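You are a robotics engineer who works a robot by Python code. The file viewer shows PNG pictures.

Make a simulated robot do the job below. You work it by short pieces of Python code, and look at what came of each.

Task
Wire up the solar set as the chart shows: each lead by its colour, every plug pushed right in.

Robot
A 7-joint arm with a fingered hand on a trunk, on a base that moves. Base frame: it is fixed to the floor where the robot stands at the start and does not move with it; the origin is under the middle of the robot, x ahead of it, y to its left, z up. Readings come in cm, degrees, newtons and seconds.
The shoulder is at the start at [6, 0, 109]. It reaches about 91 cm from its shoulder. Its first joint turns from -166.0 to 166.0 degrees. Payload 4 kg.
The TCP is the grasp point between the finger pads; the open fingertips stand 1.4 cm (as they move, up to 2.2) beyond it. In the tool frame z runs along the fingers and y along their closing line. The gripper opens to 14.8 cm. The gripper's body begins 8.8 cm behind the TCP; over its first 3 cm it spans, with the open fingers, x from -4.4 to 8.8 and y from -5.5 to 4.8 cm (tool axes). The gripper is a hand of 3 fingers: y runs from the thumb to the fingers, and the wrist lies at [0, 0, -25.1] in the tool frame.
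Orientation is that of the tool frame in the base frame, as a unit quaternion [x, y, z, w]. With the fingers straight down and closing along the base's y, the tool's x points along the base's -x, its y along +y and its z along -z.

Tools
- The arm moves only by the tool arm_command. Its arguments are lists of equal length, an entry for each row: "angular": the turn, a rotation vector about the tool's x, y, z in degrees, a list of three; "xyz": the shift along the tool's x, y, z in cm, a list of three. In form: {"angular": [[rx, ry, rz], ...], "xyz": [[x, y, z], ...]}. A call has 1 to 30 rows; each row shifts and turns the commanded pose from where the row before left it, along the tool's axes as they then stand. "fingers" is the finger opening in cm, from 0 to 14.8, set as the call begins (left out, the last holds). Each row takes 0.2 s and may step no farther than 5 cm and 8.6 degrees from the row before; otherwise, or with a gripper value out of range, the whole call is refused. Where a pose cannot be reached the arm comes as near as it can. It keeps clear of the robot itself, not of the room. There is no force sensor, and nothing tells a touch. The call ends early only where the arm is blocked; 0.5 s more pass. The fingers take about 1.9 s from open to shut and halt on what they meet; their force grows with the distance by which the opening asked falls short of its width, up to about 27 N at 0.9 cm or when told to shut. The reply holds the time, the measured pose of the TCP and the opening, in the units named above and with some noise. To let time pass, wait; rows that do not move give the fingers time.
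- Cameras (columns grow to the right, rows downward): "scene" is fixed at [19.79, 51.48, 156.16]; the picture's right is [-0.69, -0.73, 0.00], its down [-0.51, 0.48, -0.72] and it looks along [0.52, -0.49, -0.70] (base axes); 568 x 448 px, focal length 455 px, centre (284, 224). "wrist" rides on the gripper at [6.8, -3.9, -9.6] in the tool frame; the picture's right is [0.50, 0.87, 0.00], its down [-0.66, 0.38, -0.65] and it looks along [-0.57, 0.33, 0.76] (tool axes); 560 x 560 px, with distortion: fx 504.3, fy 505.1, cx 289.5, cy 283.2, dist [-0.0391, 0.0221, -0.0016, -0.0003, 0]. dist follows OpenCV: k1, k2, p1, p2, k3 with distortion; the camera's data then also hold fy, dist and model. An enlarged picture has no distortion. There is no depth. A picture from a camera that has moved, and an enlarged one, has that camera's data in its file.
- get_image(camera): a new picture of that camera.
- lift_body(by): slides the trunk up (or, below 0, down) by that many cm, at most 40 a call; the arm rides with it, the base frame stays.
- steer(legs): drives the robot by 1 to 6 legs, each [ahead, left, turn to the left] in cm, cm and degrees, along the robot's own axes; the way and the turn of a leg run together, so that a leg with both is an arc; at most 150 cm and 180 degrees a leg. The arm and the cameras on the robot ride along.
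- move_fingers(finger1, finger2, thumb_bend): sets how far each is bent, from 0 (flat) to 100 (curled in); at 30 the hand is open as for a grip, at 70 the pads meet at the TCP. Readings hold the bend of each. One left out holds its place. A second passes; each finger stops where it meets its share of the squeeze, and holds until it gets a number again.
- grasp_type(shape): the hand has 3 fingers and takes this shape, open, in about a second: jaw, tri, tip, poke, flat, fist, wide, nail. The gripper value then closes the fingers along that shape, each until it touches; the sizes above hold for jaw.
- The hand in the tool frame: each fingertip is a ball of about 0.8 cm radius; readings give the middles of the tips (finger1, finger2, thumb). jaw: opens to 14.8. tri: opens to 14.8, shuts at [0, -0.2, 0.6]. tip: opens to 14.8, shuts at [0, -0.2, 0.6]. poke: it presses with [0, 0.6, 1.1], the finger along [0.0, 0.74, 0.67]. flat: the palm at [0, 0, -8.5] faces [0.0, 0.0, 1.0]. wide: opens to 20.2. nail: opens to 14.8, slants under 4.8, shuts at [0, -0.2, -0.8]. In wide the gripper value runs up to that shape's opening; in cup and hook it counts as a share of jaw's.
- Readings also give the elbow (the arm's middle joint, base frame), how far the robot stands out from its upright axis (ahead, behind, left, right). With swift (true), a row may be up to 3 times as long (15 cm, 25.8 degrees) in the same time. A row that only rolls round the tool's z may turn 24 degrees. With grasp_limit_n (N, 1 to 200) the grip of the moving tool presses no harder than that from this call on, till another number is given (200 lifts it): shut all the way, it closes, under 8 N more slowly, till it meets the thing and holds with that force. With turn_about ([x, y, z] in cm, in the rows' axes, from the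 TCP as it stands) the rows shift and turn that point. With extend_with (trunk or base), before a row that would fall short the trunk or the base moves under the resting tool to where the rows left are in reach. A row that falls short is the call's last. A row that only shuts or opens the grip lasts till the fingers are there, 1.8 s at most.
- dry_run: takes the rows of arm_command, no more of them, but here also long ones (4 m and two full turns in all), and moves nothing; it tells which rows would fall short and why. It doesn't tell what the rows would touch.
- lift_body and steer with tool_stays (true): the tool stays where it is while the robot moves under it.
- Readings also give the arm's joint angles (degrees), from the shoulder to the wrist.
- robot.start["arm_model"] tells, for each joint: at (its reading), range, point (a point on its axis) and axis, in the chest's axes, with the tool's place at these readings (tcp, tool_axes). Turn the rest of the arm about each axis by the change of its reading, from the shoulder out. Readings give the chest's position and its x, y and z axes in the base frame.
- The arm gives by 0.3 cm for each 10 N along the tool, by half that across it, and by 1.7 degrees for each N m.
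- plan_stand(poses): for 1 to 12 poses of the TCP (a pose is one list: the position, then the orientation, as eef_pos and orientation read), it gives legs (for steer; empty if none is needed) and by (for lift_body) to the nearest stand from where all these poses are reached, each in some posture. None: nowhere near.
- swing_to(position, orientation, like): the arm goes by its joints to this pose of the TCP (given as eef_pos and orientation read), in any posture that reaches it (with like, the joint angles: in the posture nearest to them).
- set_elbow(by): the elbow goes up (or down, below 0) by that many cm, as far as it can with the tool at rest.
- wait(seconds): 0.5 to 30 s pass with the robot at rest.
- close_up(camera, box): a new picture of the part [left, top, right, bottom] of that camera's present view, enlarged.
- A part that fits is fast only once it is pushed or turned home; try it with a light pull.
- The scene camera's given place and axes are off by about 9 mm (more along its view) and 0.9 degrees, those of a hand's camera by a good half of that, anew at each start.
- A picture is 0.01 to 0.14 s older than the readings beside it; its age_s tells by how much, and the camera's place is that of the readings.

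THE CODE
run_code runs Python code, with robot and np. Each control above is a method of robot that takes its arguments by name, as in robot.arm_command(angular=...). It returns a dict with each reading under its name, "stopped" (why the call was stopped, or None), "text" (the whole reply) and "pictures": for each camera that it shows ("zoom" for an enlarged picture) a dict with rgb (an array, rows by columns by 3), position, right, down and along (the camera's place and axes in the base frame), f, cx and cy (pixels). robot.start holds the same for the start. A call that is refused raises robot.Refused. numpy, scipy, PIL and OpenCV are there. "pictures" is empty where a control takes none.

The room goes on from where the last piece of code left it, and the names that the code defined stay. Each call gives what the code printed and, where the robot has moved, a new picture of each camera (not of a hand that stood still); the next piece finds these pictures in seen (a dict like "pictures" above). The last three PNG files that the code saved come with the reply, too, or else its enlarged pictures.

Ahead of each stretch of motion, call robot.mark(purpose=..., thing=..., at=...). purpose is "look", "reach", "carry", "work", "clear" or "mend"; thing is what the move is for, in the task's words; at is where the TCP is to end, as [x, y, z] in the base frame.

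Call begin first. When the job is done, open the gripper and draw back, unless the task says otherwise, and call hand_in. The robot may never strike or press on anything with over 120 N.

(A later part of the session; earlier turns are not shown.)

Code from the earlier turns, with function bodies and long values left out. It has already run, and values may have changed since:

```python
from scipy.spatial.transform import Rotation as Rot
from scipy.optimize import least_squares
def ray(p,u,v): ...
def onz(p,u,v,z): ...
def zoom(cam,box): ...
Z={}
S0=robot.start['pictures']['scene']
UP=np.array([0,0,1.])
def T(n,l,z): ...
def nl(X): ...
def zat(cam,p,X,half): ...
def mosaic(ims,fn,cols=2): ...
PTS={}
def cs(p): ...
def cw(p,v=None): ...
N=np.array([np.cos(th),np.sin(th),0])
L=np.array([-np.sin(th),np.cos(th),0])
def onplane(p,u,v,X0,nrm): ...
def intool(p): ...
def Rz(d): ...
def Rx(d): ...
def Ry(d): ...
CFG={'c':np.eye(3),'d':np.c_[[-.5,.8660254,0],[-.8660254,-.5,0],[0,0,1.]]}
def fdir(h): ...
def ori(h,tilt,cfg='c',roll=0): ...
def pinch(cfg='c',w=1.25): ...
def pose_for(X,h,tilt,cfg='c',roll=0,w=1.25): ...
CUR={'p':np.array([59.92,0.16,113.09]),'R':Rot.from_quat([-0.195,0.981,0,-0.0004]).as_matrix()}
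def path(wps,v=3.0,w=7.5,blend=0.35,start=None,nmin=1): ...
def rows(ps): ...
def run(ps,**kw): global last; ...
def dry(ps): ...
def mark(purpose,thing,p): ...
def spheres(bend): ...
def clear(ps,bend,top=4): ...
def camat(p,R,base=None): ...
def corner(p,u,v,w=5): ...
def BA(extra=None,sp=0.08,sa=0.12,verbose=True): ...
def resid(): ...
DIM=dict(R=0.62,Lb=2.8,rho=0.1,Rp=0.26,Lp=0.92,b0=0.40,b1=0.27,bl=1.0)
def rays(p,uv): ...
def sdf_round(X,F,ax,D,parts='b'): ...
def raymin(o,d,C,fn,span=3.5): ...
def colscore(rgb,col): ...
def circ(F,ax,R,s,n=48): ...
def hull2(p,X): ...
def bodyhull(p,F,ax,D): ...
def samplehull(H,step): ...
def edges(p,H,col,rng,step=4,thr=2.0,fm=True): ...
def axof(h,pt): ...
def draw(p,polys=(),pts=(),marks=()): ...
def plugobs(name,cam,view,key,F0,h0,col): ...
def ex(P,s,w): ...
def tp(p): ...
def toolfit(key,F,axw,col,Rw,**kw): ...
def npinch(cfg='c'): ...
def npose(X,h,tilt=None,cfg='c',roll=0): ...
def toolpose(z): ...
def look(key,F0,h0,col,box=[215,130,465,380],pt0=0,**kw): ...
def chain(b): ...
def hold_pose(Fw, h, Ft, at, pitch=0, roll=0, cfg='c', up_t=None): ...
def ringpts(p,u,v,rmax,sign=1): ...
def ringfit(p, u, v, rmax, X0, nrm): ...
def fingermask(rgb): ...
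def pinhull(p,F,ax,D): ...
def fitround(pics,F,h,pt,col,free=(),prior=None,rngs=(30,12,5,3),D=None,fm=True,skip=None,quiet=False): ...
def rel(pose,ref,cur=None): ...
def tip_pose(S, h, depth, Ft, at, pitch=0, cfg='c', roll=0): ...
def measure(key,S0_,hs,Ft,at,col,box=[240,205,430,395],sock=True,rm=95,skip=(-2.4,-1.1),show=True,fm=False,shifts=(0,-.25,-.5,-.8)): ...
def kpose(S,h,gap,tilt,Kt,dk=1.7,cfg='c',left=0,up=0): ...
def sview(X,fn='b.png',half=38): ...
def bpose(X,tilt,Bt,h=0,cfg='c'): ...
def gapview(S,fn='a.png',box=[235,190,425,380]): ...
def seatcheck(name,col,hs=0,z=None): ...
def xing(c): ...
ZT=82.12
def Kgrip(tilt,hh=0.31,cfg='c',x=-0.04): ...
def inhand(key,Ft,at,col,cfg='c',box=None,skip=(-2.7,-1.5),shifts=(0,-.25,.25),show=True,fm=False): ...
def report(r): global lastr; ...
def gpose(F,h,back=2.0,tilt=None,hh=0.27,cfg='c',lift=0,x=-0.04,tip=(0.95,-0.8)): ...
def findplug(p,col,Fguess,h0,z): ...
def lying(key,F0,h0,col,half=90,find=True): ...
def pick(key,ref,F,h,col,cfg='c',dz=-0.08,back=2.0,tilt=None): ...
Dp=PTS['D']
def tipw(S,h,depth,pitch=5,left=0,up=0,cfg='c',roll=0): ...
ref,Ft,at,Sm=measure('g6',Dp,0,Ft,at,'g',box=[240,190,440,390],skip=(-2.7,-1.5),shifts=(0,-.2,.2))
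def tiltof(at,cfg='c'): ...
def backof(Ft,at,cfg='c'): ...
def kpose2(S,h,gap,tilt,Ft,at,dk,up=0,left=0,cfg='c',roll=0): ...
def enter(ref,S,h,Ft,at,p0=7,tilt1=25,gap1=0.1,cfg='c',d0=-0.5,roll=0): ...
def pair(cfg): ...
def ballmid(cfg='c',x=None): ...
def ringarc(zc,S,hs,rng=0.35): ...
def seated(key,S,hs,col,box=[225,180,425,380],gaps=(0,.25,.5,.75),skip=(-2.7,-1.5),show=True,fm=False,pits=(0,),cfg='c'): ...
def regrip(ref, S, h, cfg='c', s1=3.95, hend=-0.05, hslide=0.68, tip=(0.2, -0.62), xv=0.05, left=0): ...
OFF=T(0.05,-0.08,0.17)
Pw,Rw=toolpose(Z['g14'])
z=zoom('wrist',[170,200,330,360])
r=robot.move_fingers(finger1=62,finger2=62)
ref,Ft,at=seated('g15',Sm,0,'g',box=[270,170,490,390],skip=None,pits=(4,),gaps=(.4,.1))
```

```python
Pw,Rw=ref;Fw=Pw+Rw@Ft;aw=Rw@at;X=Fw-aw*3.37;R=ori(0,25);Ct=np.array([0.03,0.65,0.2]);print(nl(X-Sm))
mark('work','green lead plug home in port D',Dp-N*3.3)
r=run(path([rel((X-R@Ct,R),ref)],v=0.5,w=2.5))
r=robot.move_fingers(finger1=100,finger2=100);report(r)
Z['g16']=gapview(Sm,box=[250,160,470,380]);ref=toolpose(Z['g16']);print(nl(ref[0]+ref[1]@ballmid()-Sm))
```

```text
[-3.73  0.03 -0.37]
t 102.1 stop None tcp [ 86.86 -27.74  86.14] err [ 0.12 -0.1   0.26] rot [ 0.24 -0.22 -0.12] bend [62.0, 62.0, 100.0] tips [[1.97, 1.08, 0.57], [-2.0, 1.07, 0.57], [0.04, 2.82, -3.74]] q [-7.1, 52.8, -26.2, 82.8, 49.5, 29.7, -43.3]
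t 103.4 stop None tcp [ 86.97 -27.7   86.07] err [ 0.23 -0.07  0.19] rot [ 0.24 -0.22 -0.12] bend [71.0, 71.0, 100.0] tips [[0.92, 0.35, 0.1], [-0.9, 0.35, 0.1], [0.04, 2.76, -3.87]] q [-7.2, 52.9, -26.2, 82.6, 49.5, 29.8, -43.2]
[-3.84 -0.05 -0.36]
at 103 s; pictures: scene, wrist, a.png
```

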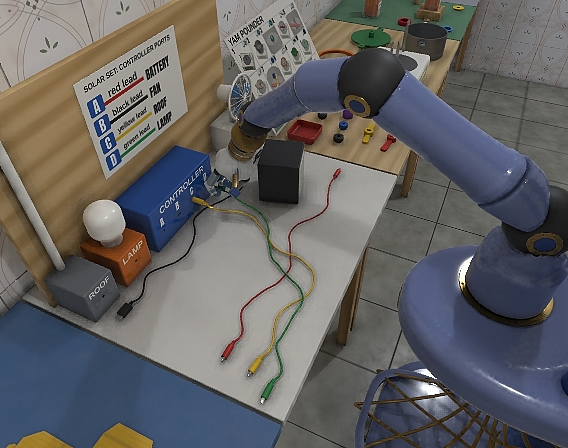

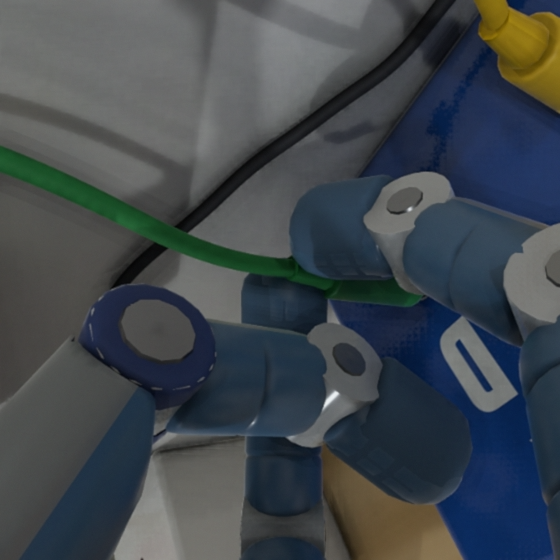

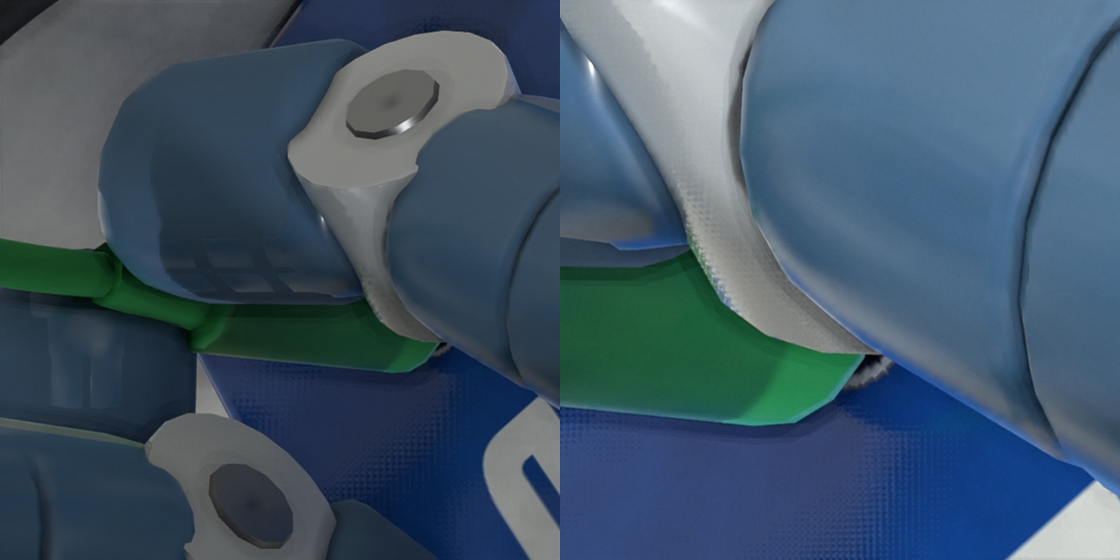

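```python
p0=CUR['p']
r=run([(p0+T(a,b,c),CUR['R']) for a,b,c in[(0.1,.02,.17),(0.3,.04,.3),(0.65,.04,.32),(1.0,.04,.32),(1.35,.04,.32),(1.65,.04,.32)]])
Z['g17']=gapview(Sm,box=[220,160,440,380]);ref=toolpose(Z['g17']);print(nl(ref[0]+ref[1]@ballmid()-Sm))
```

```text
t 105.1 stop None tcp [ 88.07 -27.55  86.36] err [-0.32  0.05  0.16] rot [-0.27  0.03  0.1 ] bend [73.0, 73.0, 100.0] tips [[0.84, -0.38, -0.27], [-0.97, -0.38, -0.09], [-0.02, 2.67, -4.18]] q [-7.8, 54.8, -27.6, 78.7, 48.0, 32.1, -40.3]
[-3.46  0.02 -0.1 ]
at 105 s; pictures: scene, wrist, a.png
```

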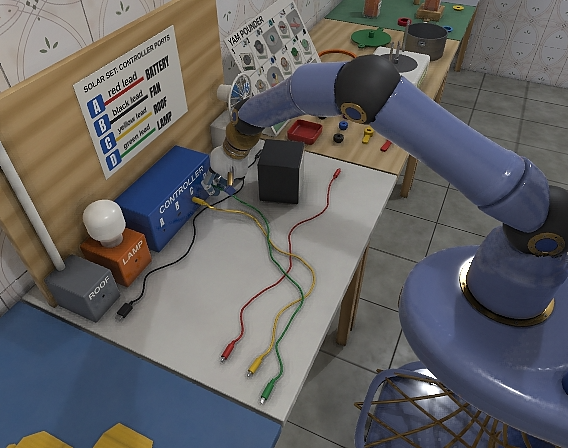

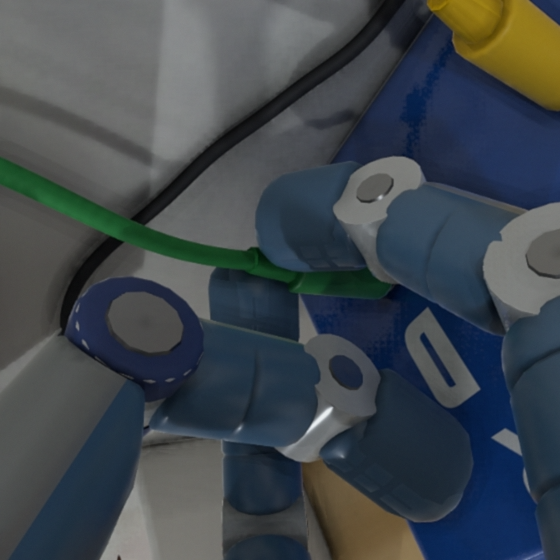

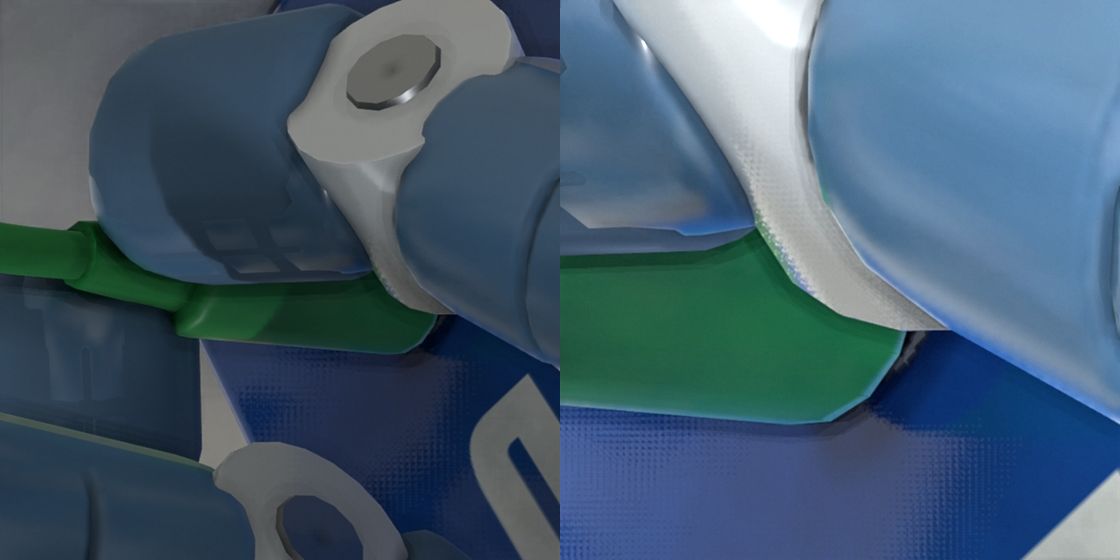

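```python
p0=CUR['p']
r=run([(p0+T(a,0,c),CUR['R']) for a,c in[(0.3,0.02),(0.6,0.02)]])
Z['g18']=gapview(Sm,box=[220,160,440,380]);ref=toolpose(Z['g18']);print(nl(ref[0]+ref[1]@ballmid()-Sm))
```

```text
t 105.9 stop None tcp [ 88.47 -27.63  86.39] err [-0.51 -0.04  0.17] rot [-0.14  0.09 -0.04] bend [73.0, 73.0, 100.0] tips [[0.84, -0.38, -0.27], [-0.93, -0.4, -0.23], [0.07, 2.8, -4.17]] q [-7.6, 55.8, -27.9, 76.9, 47.7, 32.9, -39.4]
[-3.02  0.06 -0.16]
at 106 s; pictures: scene, wrist, a.png
```

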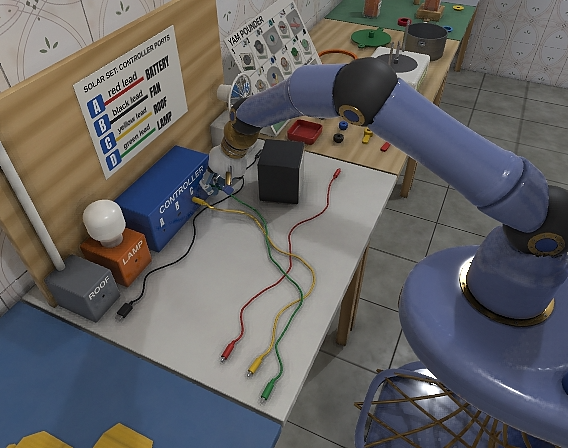

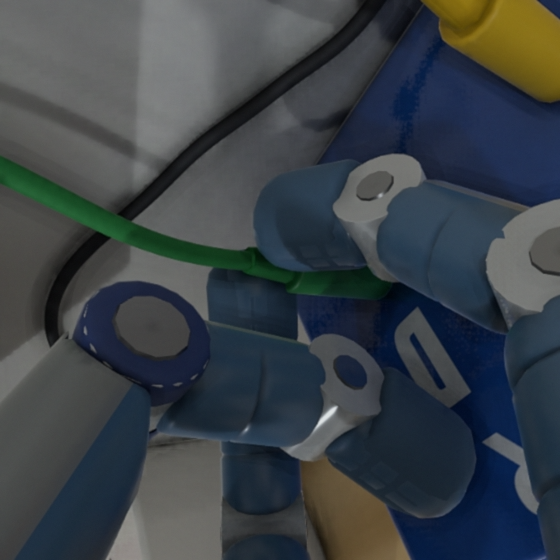

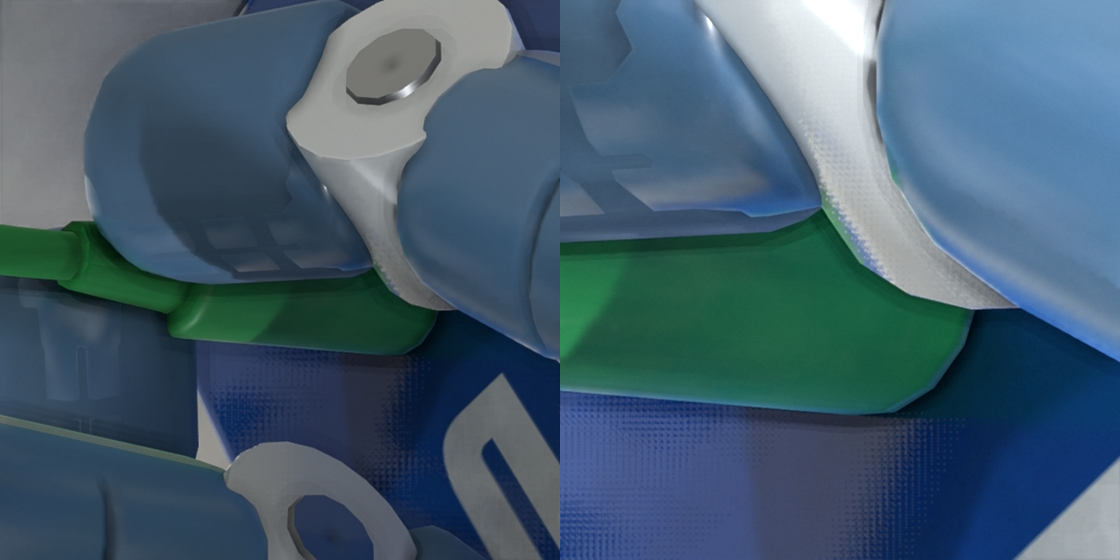

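```python
def pullcheck(h,d=1.5):
    p0,R0=CUR['p'],CUR['R'];return run([(p0-fdir(h)*d*k,R0) for k in(.35,.7,.9,1)])
def release(h,thing,back=3.5,up=5.5,left=0,opening=2.3):
    p0,R0=CUR['p'],CUR['R'];f=fdir(h);lf=np.cross(UP,f);pe=p0-f*back+UP*up+lf*left;mark('clear',thing,pe)
    ps=[(p0,R0),(p0+UP*.25,R0)]+path([(p0-f*.5+UP*2.8,R0),(pe,R0)],v=2.2,start=(p0+UP*.25,R0))
    return run(ps,fingers=opening,grasp_limit_n=12)
r=pullcheck(0,1.55)
Z['g19']=gapview(Sm,fn='b.png',box=[220,160,440,380])
r=release(0,'green lead plug in port D',back=3,up=6.5,left=2)
mosaic([seatcheck('D','g'),seatcheck('C','y')],'a.png')
```

```text
t 107.3 stop None tcp [ 87.55 -27.74  86.38] err [ 0.12 -0.14  0.16] rot [-0.2  -0.22 -0.05] bend [71.0, 71.0, 100.0] tips [[0.87, 0.41, 0.1], [-0.88, 0.42, 0.17], [0.01, 2.69, -4.09]] q [-7.5, 53.5, -26.8, 80.9, 48.2, 30.6, -41.4]
t 109.0 stop None tcp [ 84.46 -25.73  92.93] err [ 0.02 -0.14  0.21] rot [-0.22 -0.24  0.04] bend [69.0, 69.0, 57.0] tips [[1.65, 1.03, -0.82], [-1.64, 1.03, -0.82], [0.05, -1.92, -0.79]] q [-14.2, 43.2, -32.1, 89.1, 45.0, 33.4, -38.4]
D gap 0.03 pitch 0.2
C gap 0.01 pitch 4.9
at 109 s; pictures: scene, wrist, b.png, a.png
```

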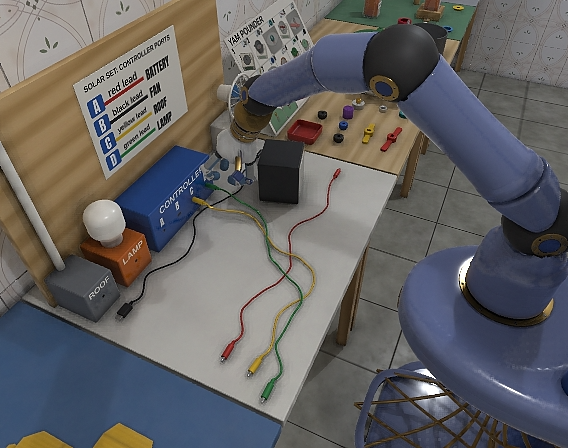

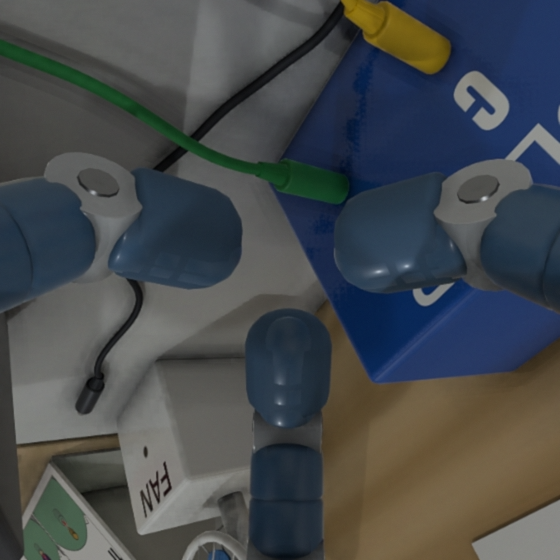

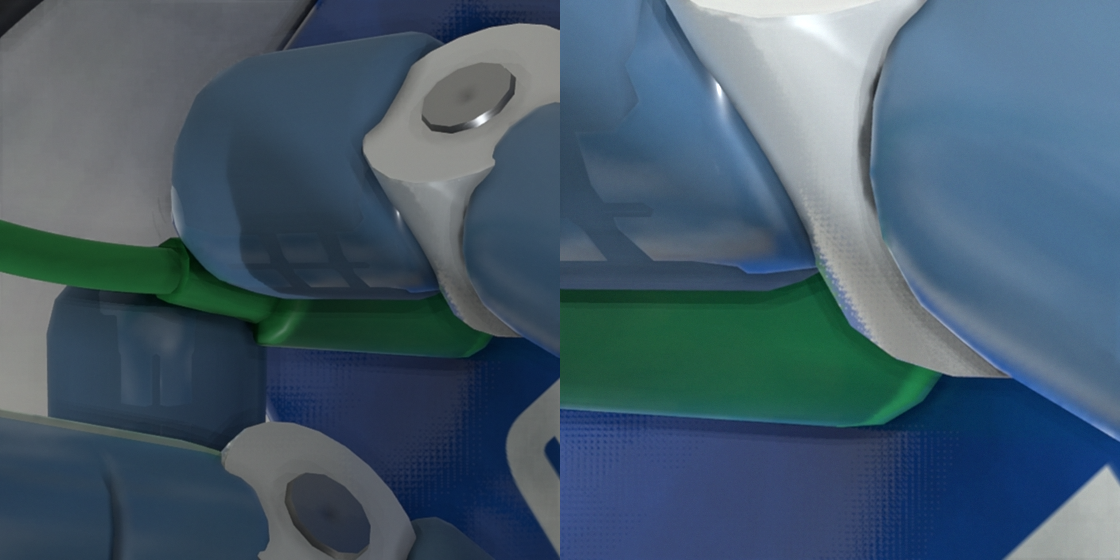

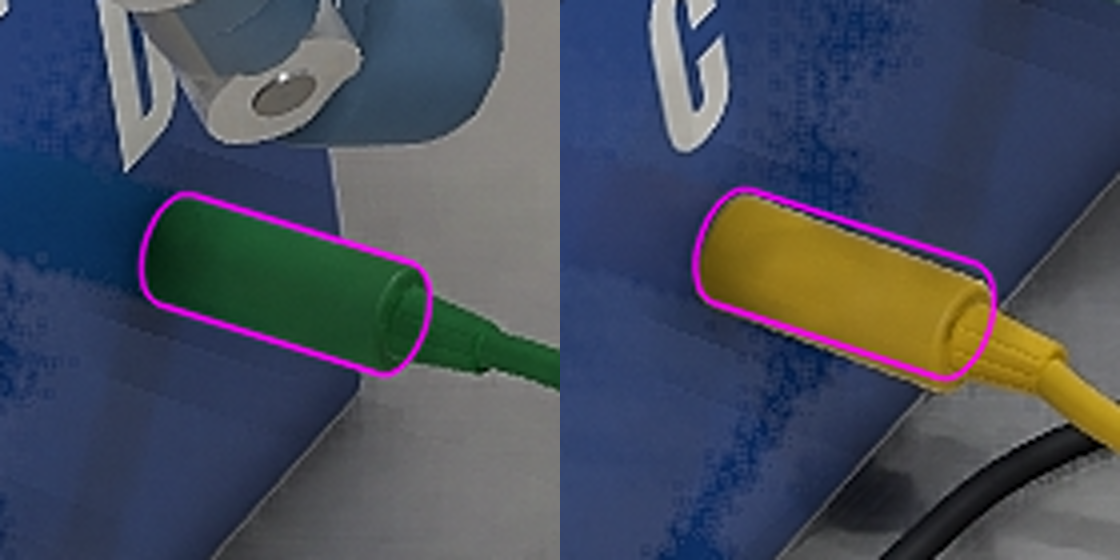

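```python
Z['v7_y']=zoom('wrist',[335,0,465,130]);Z['v7_g']=zoom('wrist',[250,125,370,245]);Z['v7_f']=zoom('wrist',[65,365,165,465])
ims=[]
for k,n,c in(('v7_y','C','y'),('v7_g','D','g')):
    p=cw(Z[k]);F,h,pt,D,Es=fitround([p],PTS[n],0,2,c,rngs=(30,15,6,3),fm=False,quiet=True);print(n,nl(F-PTS[n]),round(h,1),round(pt,1));ims.append(draw(p,[bodyhull(p,F,axof(h,pt),DIM)]))
mosaic(ims+[Z['v7_f']],'a.png',3)
```

```text
C [-0.06 -0.03  0.01] 0.6 4.7
D [-0.02 -0.11 -0.04] 0.8 1.1
at 109 s; pictures: a.png
```

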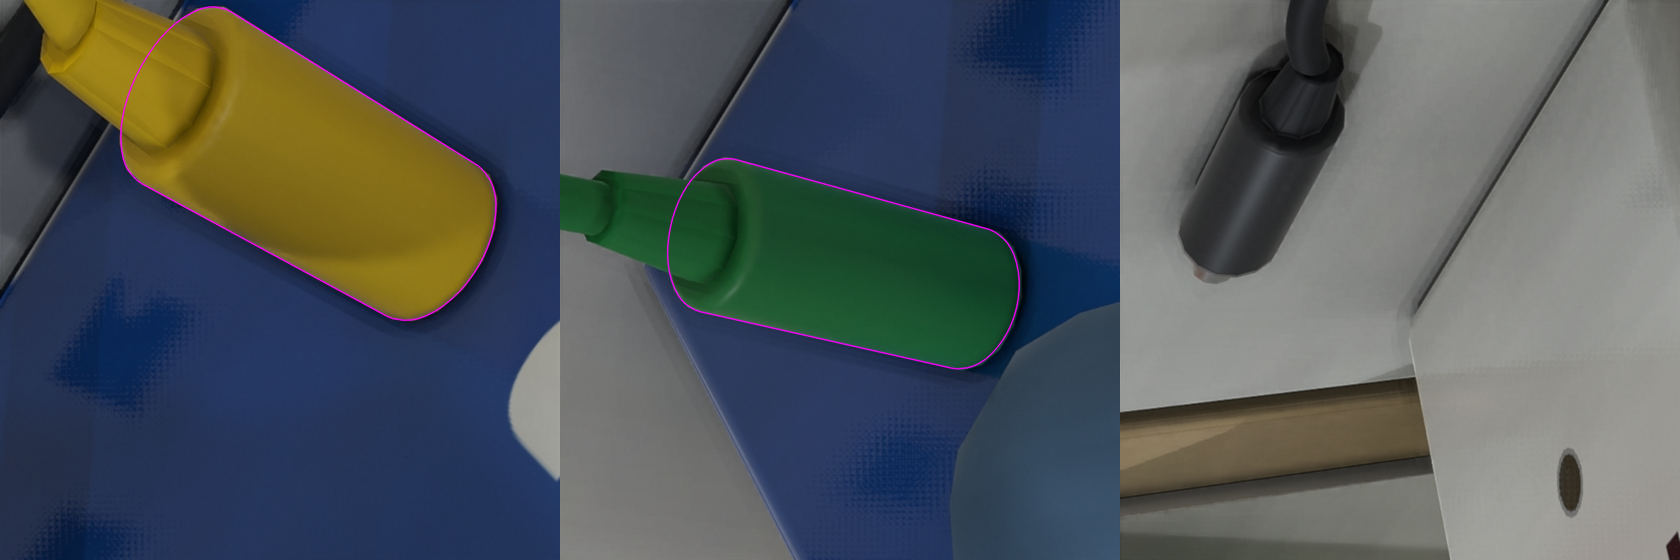

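```python
Rr=ori(60,0);TIP2=np.array([-7.1,4.06,0.61])
def rake(X,R=None,tip=None): R=Rr if R is None else R;return (np.asarray(X,float)-R@(TIP2 if tip is None else tip),R)
hov=rake(T(88.3,7.2,ZT+0.9+3.5))
mid=(T(77.5,-10,95),ori(30,12))
ps=path([mid,hov],v=3.2);print(len(ps));clear(ps[2:],[30,30,30]);clear(ps[:3],['no']*3);clear([rake(T(89.6,7.2,ZT+0.9))],[30,30,30])
mark('reach','black lead flat plug, to rake it clear of the ROOF box',rake(T(89.6,7.2,ZT+0.9))[0])
r=run(ps,fingers=14.8)
W8=robot.get_image(camera='wrist')['pictures']['wrist']
Z['u1']=zat('wrist',cw(W8),T(87.6,8.4,82.6),70);Z['su1']=zat('scene',cs(S0),T(88.5,8,84.5),38)
mosaic([Z['u1'],Z['su1']],'a.png')
```

```text
14
[('roof', (1.58, 'f2')), ('lamp', (2.06, 'f2')), ('bulb', (3.14, 'f2')), ('ctrl', (3.18, 'f2'))]
[('ctrl', (4.93, 'f2')), ('bat', (6.18, 'th')), ('table', (9.36, 'th')), ('board', (13.4, 'f2'))]
[('table', (0.01, 'f1')), ('roof', (0.28, 'f2')), ('lamp', (2.6, 'f2')), ('bulb', (3.67, 'f2'))]
t 112.2 stop None tcp [80.16  7.16 87.23] err [ 0.04 -0.08  0.1 ] rot [ 0.    0.   -0.15] bend [30.0, 30.0, 30.0] tips [[7.07, 4.08, 0.59], [-7.03, 4.07, 0.64], [0.03, -8.15, 0.56]] q [-32.0, 67.2, -22.9, 43.6, 22.1, 72.3, -42.8]
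at 112 s; pictures: scene, wrist, a.png
```

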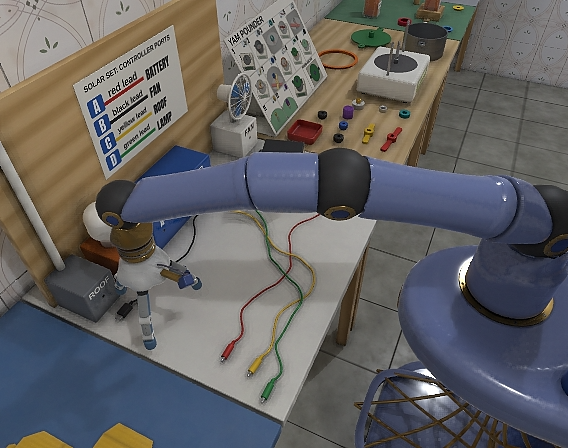

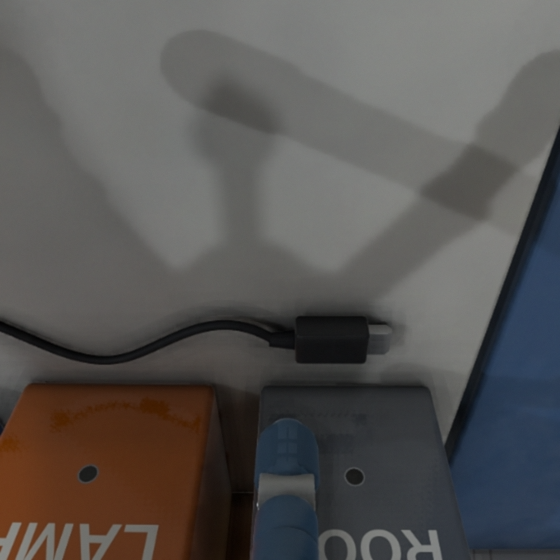

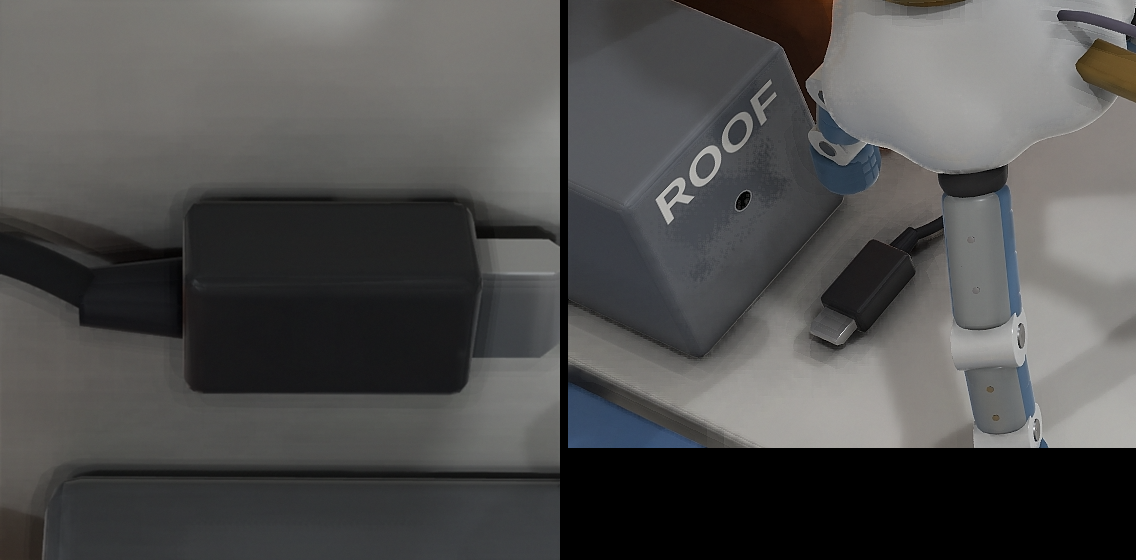

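```python
UD=dict(Lb=2.82,W=1.75,H=0.95,rho=0.13,mw=1.2,mh=0.45,ml=0.95)
def Rplug(h,pt,ro):
    f=axof(h,pt);lf=np.cross(UP,f);lf/=np.linalg.norm(lf);lf=Rot.from_rotvec(f*np.radians(ro)).apply(lf);return np.c_[f,lf,np.cross(f,lf)]
def sdf_box(X,F,M,D):
    q=np.abs((X-F)@M+[D['Lb']/2,0,0])-(np.array([D['Lb'],D['W'],D['H']])/2-D['rho']);return np.linalg.norm(np.maximum(q,0),axis=-1)+np.minimum(q.max(-1),0)-D['rho']
SPH=np.array([[np.cos(a)*np.cos(b),np.sin(a)*np.cos(b),np.sin(b)] for a in np.linspace(0,6.283,12,endpoint=False) for b in(-1.57,-1,-.5,0,.5,1,1.57)])
SG=np.array([[a,b,c] for a in(-1,1) for b in(-1,1) for c in(-1,1)])
def boxhull(p,F,M,D):
    c=SG*(np.array([D['Lb'],D['W'],D['H']])/2-D['rho'])-[D['Lb']/2,0,0];return hull2(p,F+(c[:,None]+SPH[None]*D['rho']).reshape(-1,3)@M.T)
def metalhull(p,F,M,D):
    P=[[x,a*(D['mw']/2-k),b*(D['mh']/2-k)] for x,k in((0,0),(D['ml']-.2,0),(D['ml'],.1)) for a in(-1,1) for b in(-1,1)];return hull2(p,F+np.array(P)@M.T)
def fitbox(pics,F,ang,free=(),prior=None,rngs=(20,10,5,3),D=None,skip=None,fm=False,quiet=False,thr=0.8,extra=None):
    D=dict(D or UD);x=np.r_[F,ang,[D[k] for k in free]]
    for rng in rngs:
        D.update(zip(free,x[6:]));M=Rplug(*x[3:6]);Es=[]
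        for p in pics:
            sc=p['f']/np.linalg.norm(x[:3]-p['position'])/120
            E=edges(p,boxhull(p,x[:3],M,D),'k',max(2.0,rng*sc),step=max(2,3*sc),fm=fm,thr=thr)
            if skip and len(E):
                o,d=rays(p,E);e,t=raymin(o,d,x[:3]-M[:,0]*1.4,lambda X:sdf_box(X,x[:3],M,D));q=(o+d*t[:,None]-x[:3])@M;E=E[~skip(q,E)]
            Es.append(E)
        RS=[rays(p,E) for p,E in zip(pics,Es)]
        def f(x):
            D.update(zip(free,x[6:]));M=Rplug(*x[3:6]);res=[]
            for p,(o,d) in zip(pics,RS):
                e,t=raymin(o,d,x[:3]-M[:,0]*1.4,lambda X:sdf_box(X,x[:3],M,D));res.append(e/t*p['f'])
            if prior: res.append(np.array(prior(x),float))
            if extra: res.append(np.array(extra(x[:3],M,D),float))
            return np.concatenate(res)
        sol=least_squares(f,x,loss='cauchy' if rng<10 else 'soft_l1',f_scale=max(0.7,rng/8),diff_step=1e-6,x_scale=np.r_[.1,.1,.1,2,2,2,[.05]*len(free)],max_nfev=40);x=sol.x
    D.update(zip(free,x[6:]))
    if not quiet: print('F',nl(x[:3]),'h,pitch,roll',x[3:6],{k:round(float(D[k]),3) for k in free},'n',[len(E) for E in Es],'med',round(np.median(np.abs(sol.fun)),2))
    return x[:3],x[3:6],D,Es
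def drawusb(p,F,ang,D=None,Es=(),gain=1.6):
    D=D or UD;M=Rplug(*ang);return draw({'rgb':np.clip(p['rgb']*gain,0,255).astype(np.uint8)},[boxhull(p,F,M,D),metalhull(p,F,M,D)],Es)
pw=cw(Z['u1']);psn=cs(Z['su1'])
F0=onz(pw,472,298,ZT+.47);print(nl(F0))
F,ang,D,Es=fitbox([pw],F0,[90,0,0],free=('Lb','W','rho'),prior=lambda x:[(x[2]-ZT-.475)/.001,x[4]/.01,x[5]/.01])
# the near top edge, seen inside the outline, gives the thickness
for Hh in(.8,.9,1.0,1.1):
    near=onz(pw,330,203,ZT+.04);t=onplane(pw,330,284,near,N);far=onz(pw,330,393,t[2]);
print('thickness',t[2]-ZT,'width',(far-near)@N,'near side',nl(near),'far side',nl(far),'roof base',nl(onz(pw,330,476,ZT)))
F2,ang2,D2,Es2=fitbox([psn],F,ang,free=('W','H'),prior=lambda x:[(x[2]-ZT-x[7]/2)/.001,x[4]/.01,x[5]/.01],D=D)
mosaic([drawusb(pw,F,ang,D,Es),drawusb(psn,F2,ang2,D2,Es2)],'a.png')
print('tip',[nl(toolpose(Z['u1'])[0]+toolpose(Z['u1'])[1]@t) for t in r['fingertips']])
for n,u,v in(('roof',355,477),('lamp',89,473)):
    zc=zoom('wrist',[u-47,v-47,u+47,v+47]);q=cw(zc);Cn,rad,e=ringfit(q,280,280,85,PTS[n],N);print(n,rad,nl(q['position']+(Cn-q['position'])*0.3255/rad))
```

```text
[87.88 10.32 82.59]
F [86.55  9.78 82.6 ] h,pitch,roll [90.75 -0.    0.  ] {'Lb': 3.409, 'W': 2.476, 'rho': -0.859} n [35] med 0.23
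thickness 1.1125690316732744 width 1.555233475974223 near side [87.01  8.89 82.16] far side [88.56  8.93 83.23] roof base [91.3   9.15 82.12]
F [ 75.08  17.21 104.13] h,pitch,roll [-43.3  -0.    0. ] {'W': 11.035, 'H': 44.024} n [41] med 0.43
tip [array([76.07, 14.32, 86.73]), array([88.27,  7.24, 86.65]), array([76.03,  0.21, 86.74])]
roof 0.32721580210641354 [90.8   9.71 86.75]
lamp 0.32643585628466465 [90.9  -0.22 86.71]
at 112 s; pictures: a.png
```

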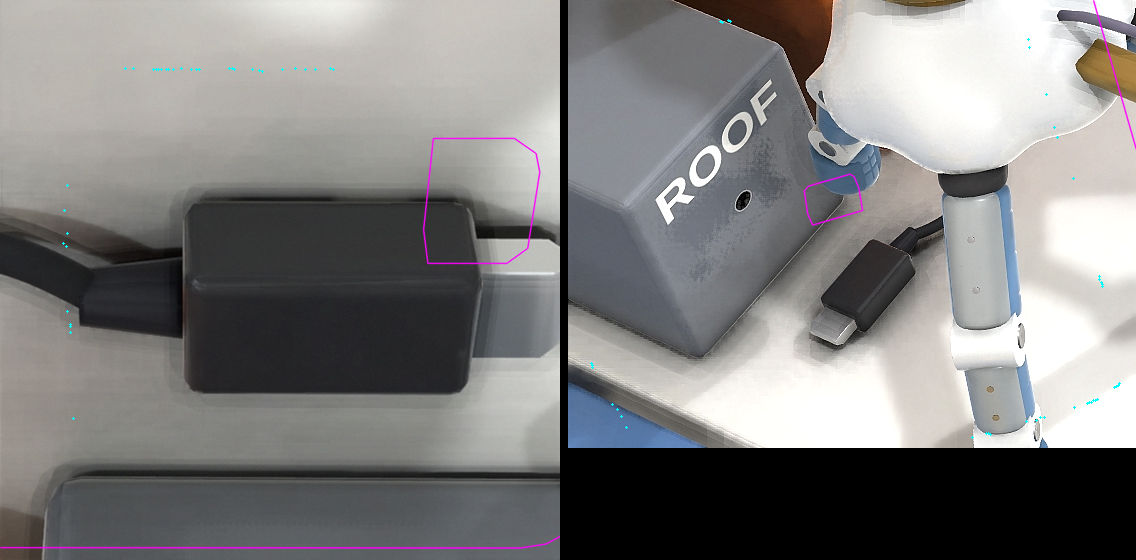

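```python
sil=np.array([(230,202),(330,202.5),(440,203),(230,392.5),(330,393),(440,393.5),(184.5,285),(185,230),(186,360),(482,285),(477,225),(472,365)],float)
o,d=rays(pw,sil)
def ldist(p,u,v,A,e):
    o,dd=ray(p,u,v);n=np.cross(dd,e);return (A-o)@n/np.linalg.norm(n)
def f(x):
    D=dict(UD,Lb=x[4],W=x[5],H=x[6],rho=0.12,mw=1.2,mh=0.45);F=np.array([x[0],x[1],x[2]]);M=Rplug(x[3],0,0)
    e,t=raymin(o,d,F-M[:,0]*1.4,lambda X:sdf_box(X,F,M,D));res=list(e)
    res.append(ldist(pw,330,284,F+M@[0,D['W']/2-.035,D['H']/2-.035],M[:,0]))
    res+=[ldist(pw,510,239,F+M@[0,.6,-.225],M[:,0]),ldist(pw,510,274,F+M@[0,.6,.225],M[:,0]),ldist(pw,510,357,F+M@[0,-.6,.225],M[:,0])]
    res.append((x[2]-x[6]/2-ZT-.1)*.1);return np.array(res)
s=least_squares(f,np.r_[F0,90,2.8,1.7,1.0],diff_step=1e-6);print(nl(s.x[:3]),s.x[3:],s.fun)
UD.update(Lb=s.x[4],W=s.x[5],H=s.x[6],rho=.12);Fu=s.x[:3];hu=s.x[3]
mosaic([drawusb(pw,Fu,[hu,0,0]),drawusb(psn,Fu,[hu,0,0])],'a.png')
```

```text
[87.71 10.28 82.75] [90.44  2.78  1.63  1.14] [ 0.    0.   -0.   -0.   -0.    0.    0.01  0.   -0.01 -0.02  0.02 -0.   -0.01 -0.   -0.01  0.   -0.  ]
at 112 s; pictures: a.png
```

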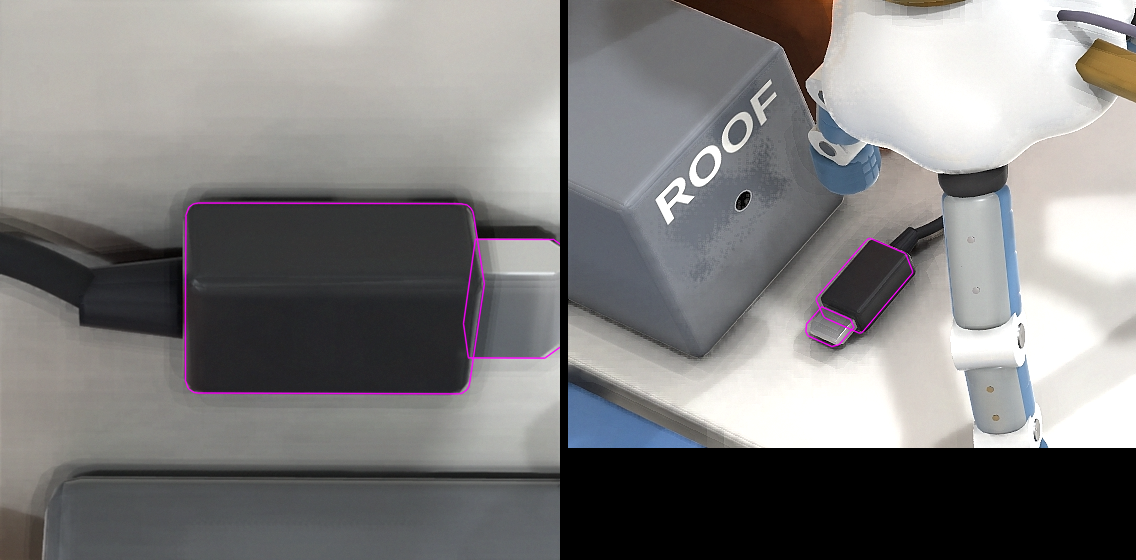

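```python
ref=toolpose(Z['u1']);tip=np.array(r['fingertips'][1])
mark('work','black lead flat plug, raked clear of the ROOF box',rake(T(85.1,8.3,83.1))[0])
wp=[rel(rake(T(*q),tip=tip),ref) for q in[(89.6,8.2,85.2),(89.6,8.3,84.3),(89.6,8.3,83.5),(89.58,8.3,83.12),(89.2,8.3,83.1),(88.3,8.3,83.1),(87.2,8.3,83.1),(86.1,8.3,83.1),(85.3,8.3,83.1),(85.1,8.3,83.2),(85.3,8.3,84.2),(85.4,8.3,85.6)]]
r=run([rel(rake(T(89.1,7.8,86.1),tip=tip),ref)]+wp)
Z['su2']=sview(T(85,8,83.5))
```

```text
t 115.2 stop None tcp [77.27  8.26 86.27] err [ 0.01 -0.01  0.21] rot [-0.28 -0.16  0.19] bend [30.0, 30.0, 30.0] tips [[7.07, 4.08, 0.59], [-7.04, 4.06, 0.54], [0.03, -8.15, 0.56]] q [-36.8, 62.8, -24.1, 55.2, 23.0, 65.8, -43.5]
at 115 s; pictures: scene, wrist, b.png
```

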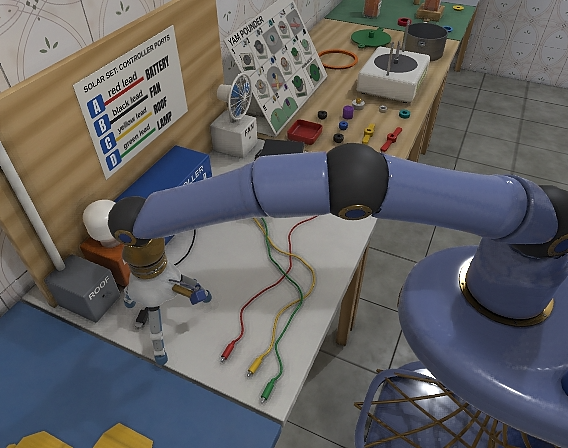

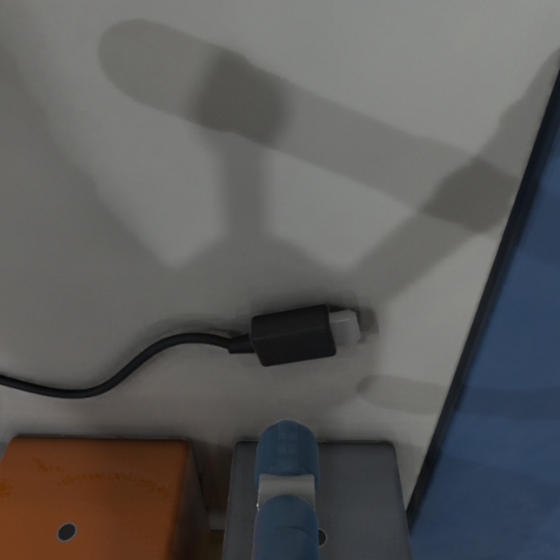

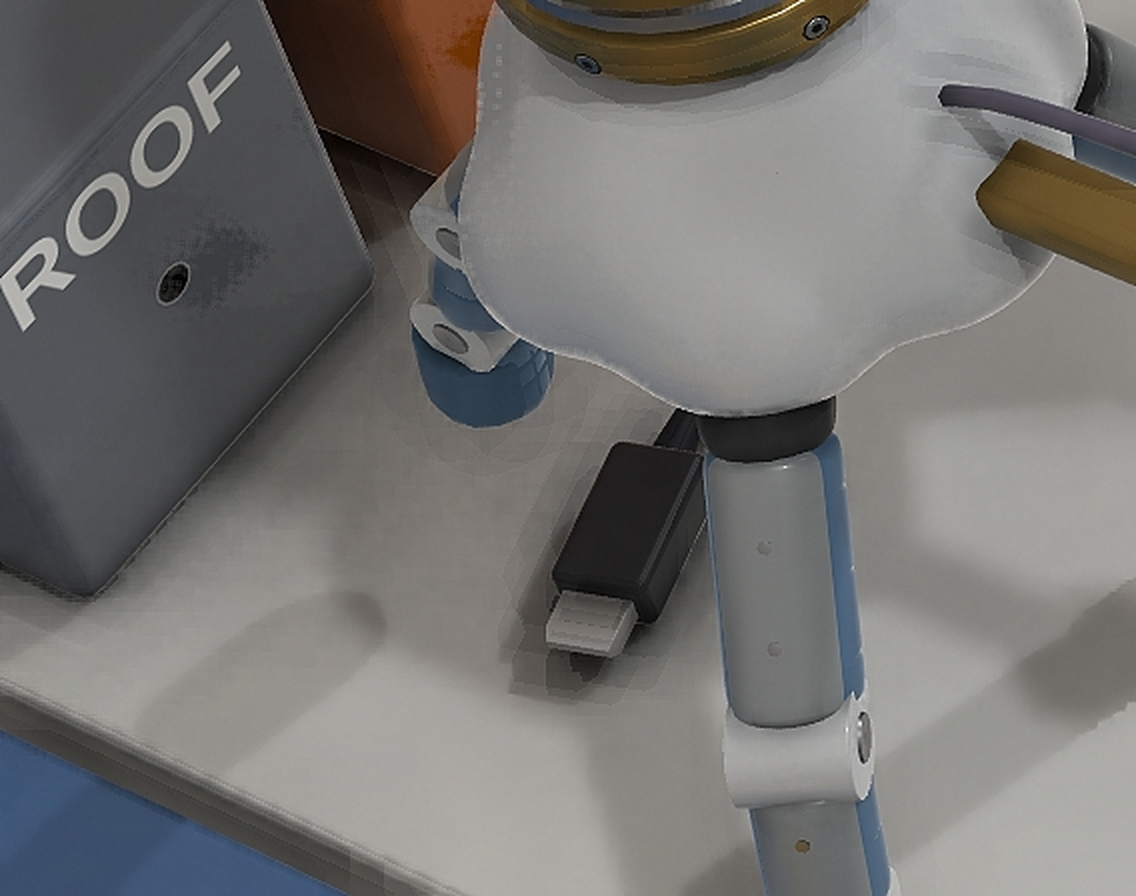

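```python
Z['u2']=zoom('wrist',[220,260,370,410]);pw=cw(Z['u2']);ref=toolpose(Z['u2'])
a=onz(pw,425,272,82.75);b=onz(pw,130,308,82.75);h0=np.degrees(np.arctan2((a-b)@L,(a-b)@N));print(nl(a),h0)
F,ang,D,Es=fitbox([pw],a,[h0,0,0],rngs=(25,12,6,3),prior=lambda x:[(x[2]-82.75)/.1,x[4]/.2,x[5]/.2],skip=lambda q,E:q[:,2]<-.3)
mosaic([drawusb(pw,F,ang,D,Es)],'a.png',1)
```

```text
[83.22  9.99 82.75] 101.71686621437175
F [83.25  9.91 82.57] h,pitch,roll [105.51   0.4   -1.1 ] {} n [187] med 0.19
at 115 s; pictures: a.png
```

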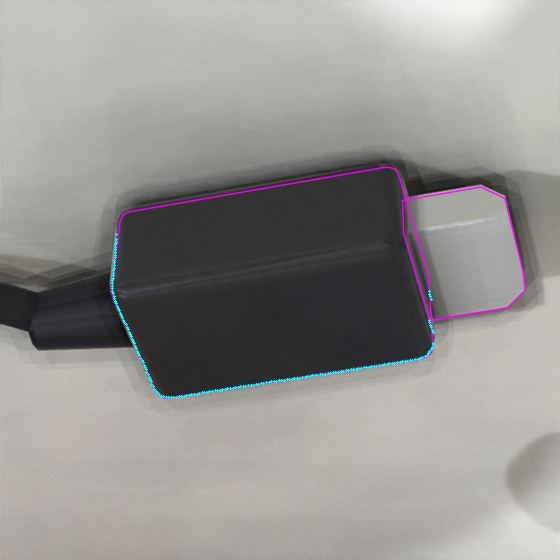

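```python
Fu=F.copy();Fu[2]=82.68;hu=ang[0];TILT=22
def upose(F,h,lift=0,back=1.95): return gpose(F,h,back=back,hh=0.29,lift=lift,tip=(1.1,-0.8))
hov=upose(Fu,hu,3.3)
ps=path([(CUR['p']+T(2.5,-.3,1.2),ori(78,6)),hov],v=1.2,w=5);print(len(ps));clear([upose(Fu,hu)],['no','no',100]);clear(ps[:3],[30]*3);clear(ps[3:6],[50]*3);clear(ps[6:],['no']*3)
mark('reach','black lead flat plug for port B',upose(Fu,hu)[0])
r=run(ps,fingers=2.9,grasp_limit_n=12)
r=robot.move_fingers(thumb_bend=100);report(r)
z0=cw(robot.get_image(camera='wrist')['pictures']['wrist']);Z['u3']=zat('wrist',z0,Fu-fdir(hu)*1.0,95);pw=cw(Z['u3']);ref=toolpose(Z['u3'])
F,ang,D,Es=fitbox([pw],Fu,[hu,0,0],rngs=(30,15,6,3),prior=lambda x:[(x[2]-82.72)/.1,x[4]/.2,x[5]/.2],skip=lambda q,E:(q[:,2]<-.3)&(q[:,1]>0),fm=True)
mosaic([drawusb(pw,F,ang,D,Es)],'a.png',1)
```

```text
13
[('table', (-0.02, 'f1')), ('roof', (1.18, 'f2')), ('lamp', (1.35, 'palm')), ('bulb', (2.07, 'palm'))]
[('table', (2.47, 'th')), ('roof', (3.39, 'f2')), ('lamp', (5.96, 'f2')), ('bulb', (7.16, 'f2'))]
[('table', (2.73, 'th')), ('roof', (4.23, 'f2')), ('lamp', (6.7, 'f2')), ('bulb', (7.48, 'palm'))]
[('roof', (1.19, 'f2')), ('table', (1.88, 'th')), ('bulb', (2.07, 'palm')), ('lamp', (2.56, 'palm'))]
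t 118.4 stop None tcp [83.8   7.31 85.41] err [-0.13 -0.02  0.29] rot [-0.3  -0.33 -0.69] bend [67.0, 67.0, 55.0] tips [[1.89, 1.15, -0.8], [-2.03, 1.16, -0.81], [-0.01, -2.32, -0.77]] q [-15.3, 81.9, -4.5, 17.1, 26.4, 81.3, -92.9]
t 120.4 stop None tcp [83.82  7.31 85.4 ] err [-0.11 -0.02  0.28] rot [-0.3  -0.33 -0.69] bend [67.0, 67.0, 98.0] tips [[1.89, 1.15, -0.8], [-2.03, 1.16, -0.81], [-0.02, 2.31, -3.83]] q [-15.4, 81.9, -4.5, 17.2, 26.4, 81.3, -92.9]
F [83.03  9.81 82.78] h,pitch,roll [103.36  -2.3   -2.22] {} n [194] med 0.18
at 120 s; pictures: scene, wrist, a.png
```

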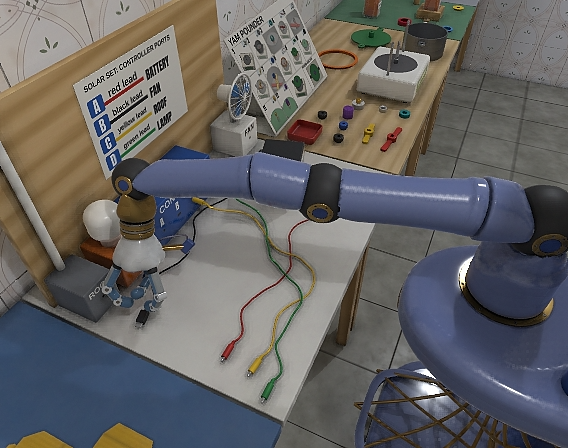

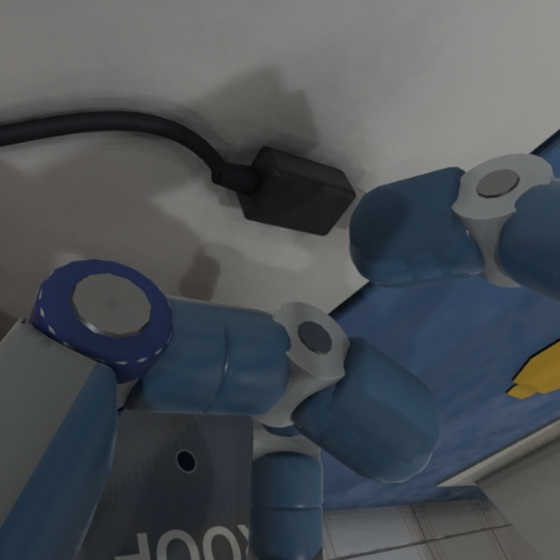

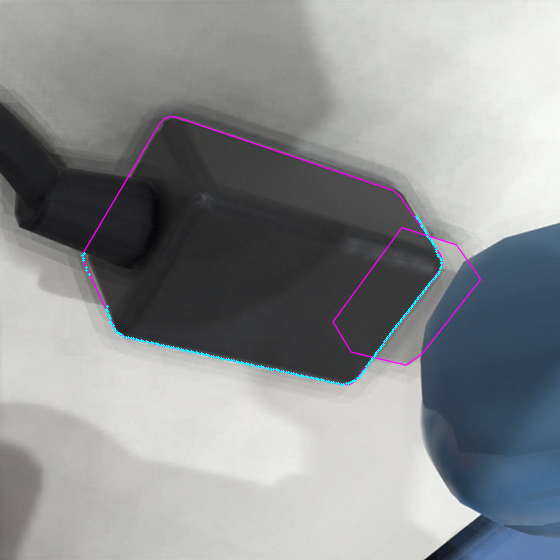

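```python
p2=cw(Z['u2'])
for pics,sk in(([pw],None),([p2],lambda q,E:q[:,2]<-.3)):
    F,ang,D,Es=fitbox(pics,F,[104,0,0],free=('W','H') if sk is None else (),rngs=(15,8,4,3),prior=lambda x:[(x[2]-82.72)/.3,x[4]/.1,x[5]/.1],skip=sk,fm=True,D=dict(UD,Lb=2.82))
    if sk is None: UD.update(D);F3,a3,E3=F,ang,Es
mosaic([drawusb(pw,F3,a3,UD,E3),drawusb(p2,F,ang,UD,Es)],'a.png')
dry([rel(upose(F3,a3[0]),ref)]);print(nl(lastr['chest position']),lastr['trunk travel left (down, up)'],lastr['stands out'])
```

```text
F [83.17 10.28 82.38] h,pitch,roll [105.48   0.56  -0.08] {'W': 1.71, 'H': 1.186} n [358] med 0.19
F [83.61 10.19 82.17] h,pitch,roll [105.02  -0.01  -0.  ] {} n [107] med 0.13
1 rows would fall short: row 1 (row 1: the arm is stretched; short by 2.0 cm and 0.0 degrees; no clear posture reaches the last pose from here; it does with the base 10.0 cm ahead and 0.0 to the left; it does with the tool turned by [8.0, -11.0, -6.0] degrees about the base axes; with extend_with the robot looks for a place from which the rows are in reach)
fingertips at the last pose, as now bent (base frame): [[73.5, 37.0, 82.6], [76.6, 39.3, 82.6], [75.0, 38.1, 85.8]]
[ 16.44 -20.35 108.98] [-52.5, 6.5] [74.8, 32.4, 32.8, 31.7]
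at 120 s; pictures: scene, wrist, a.png
```

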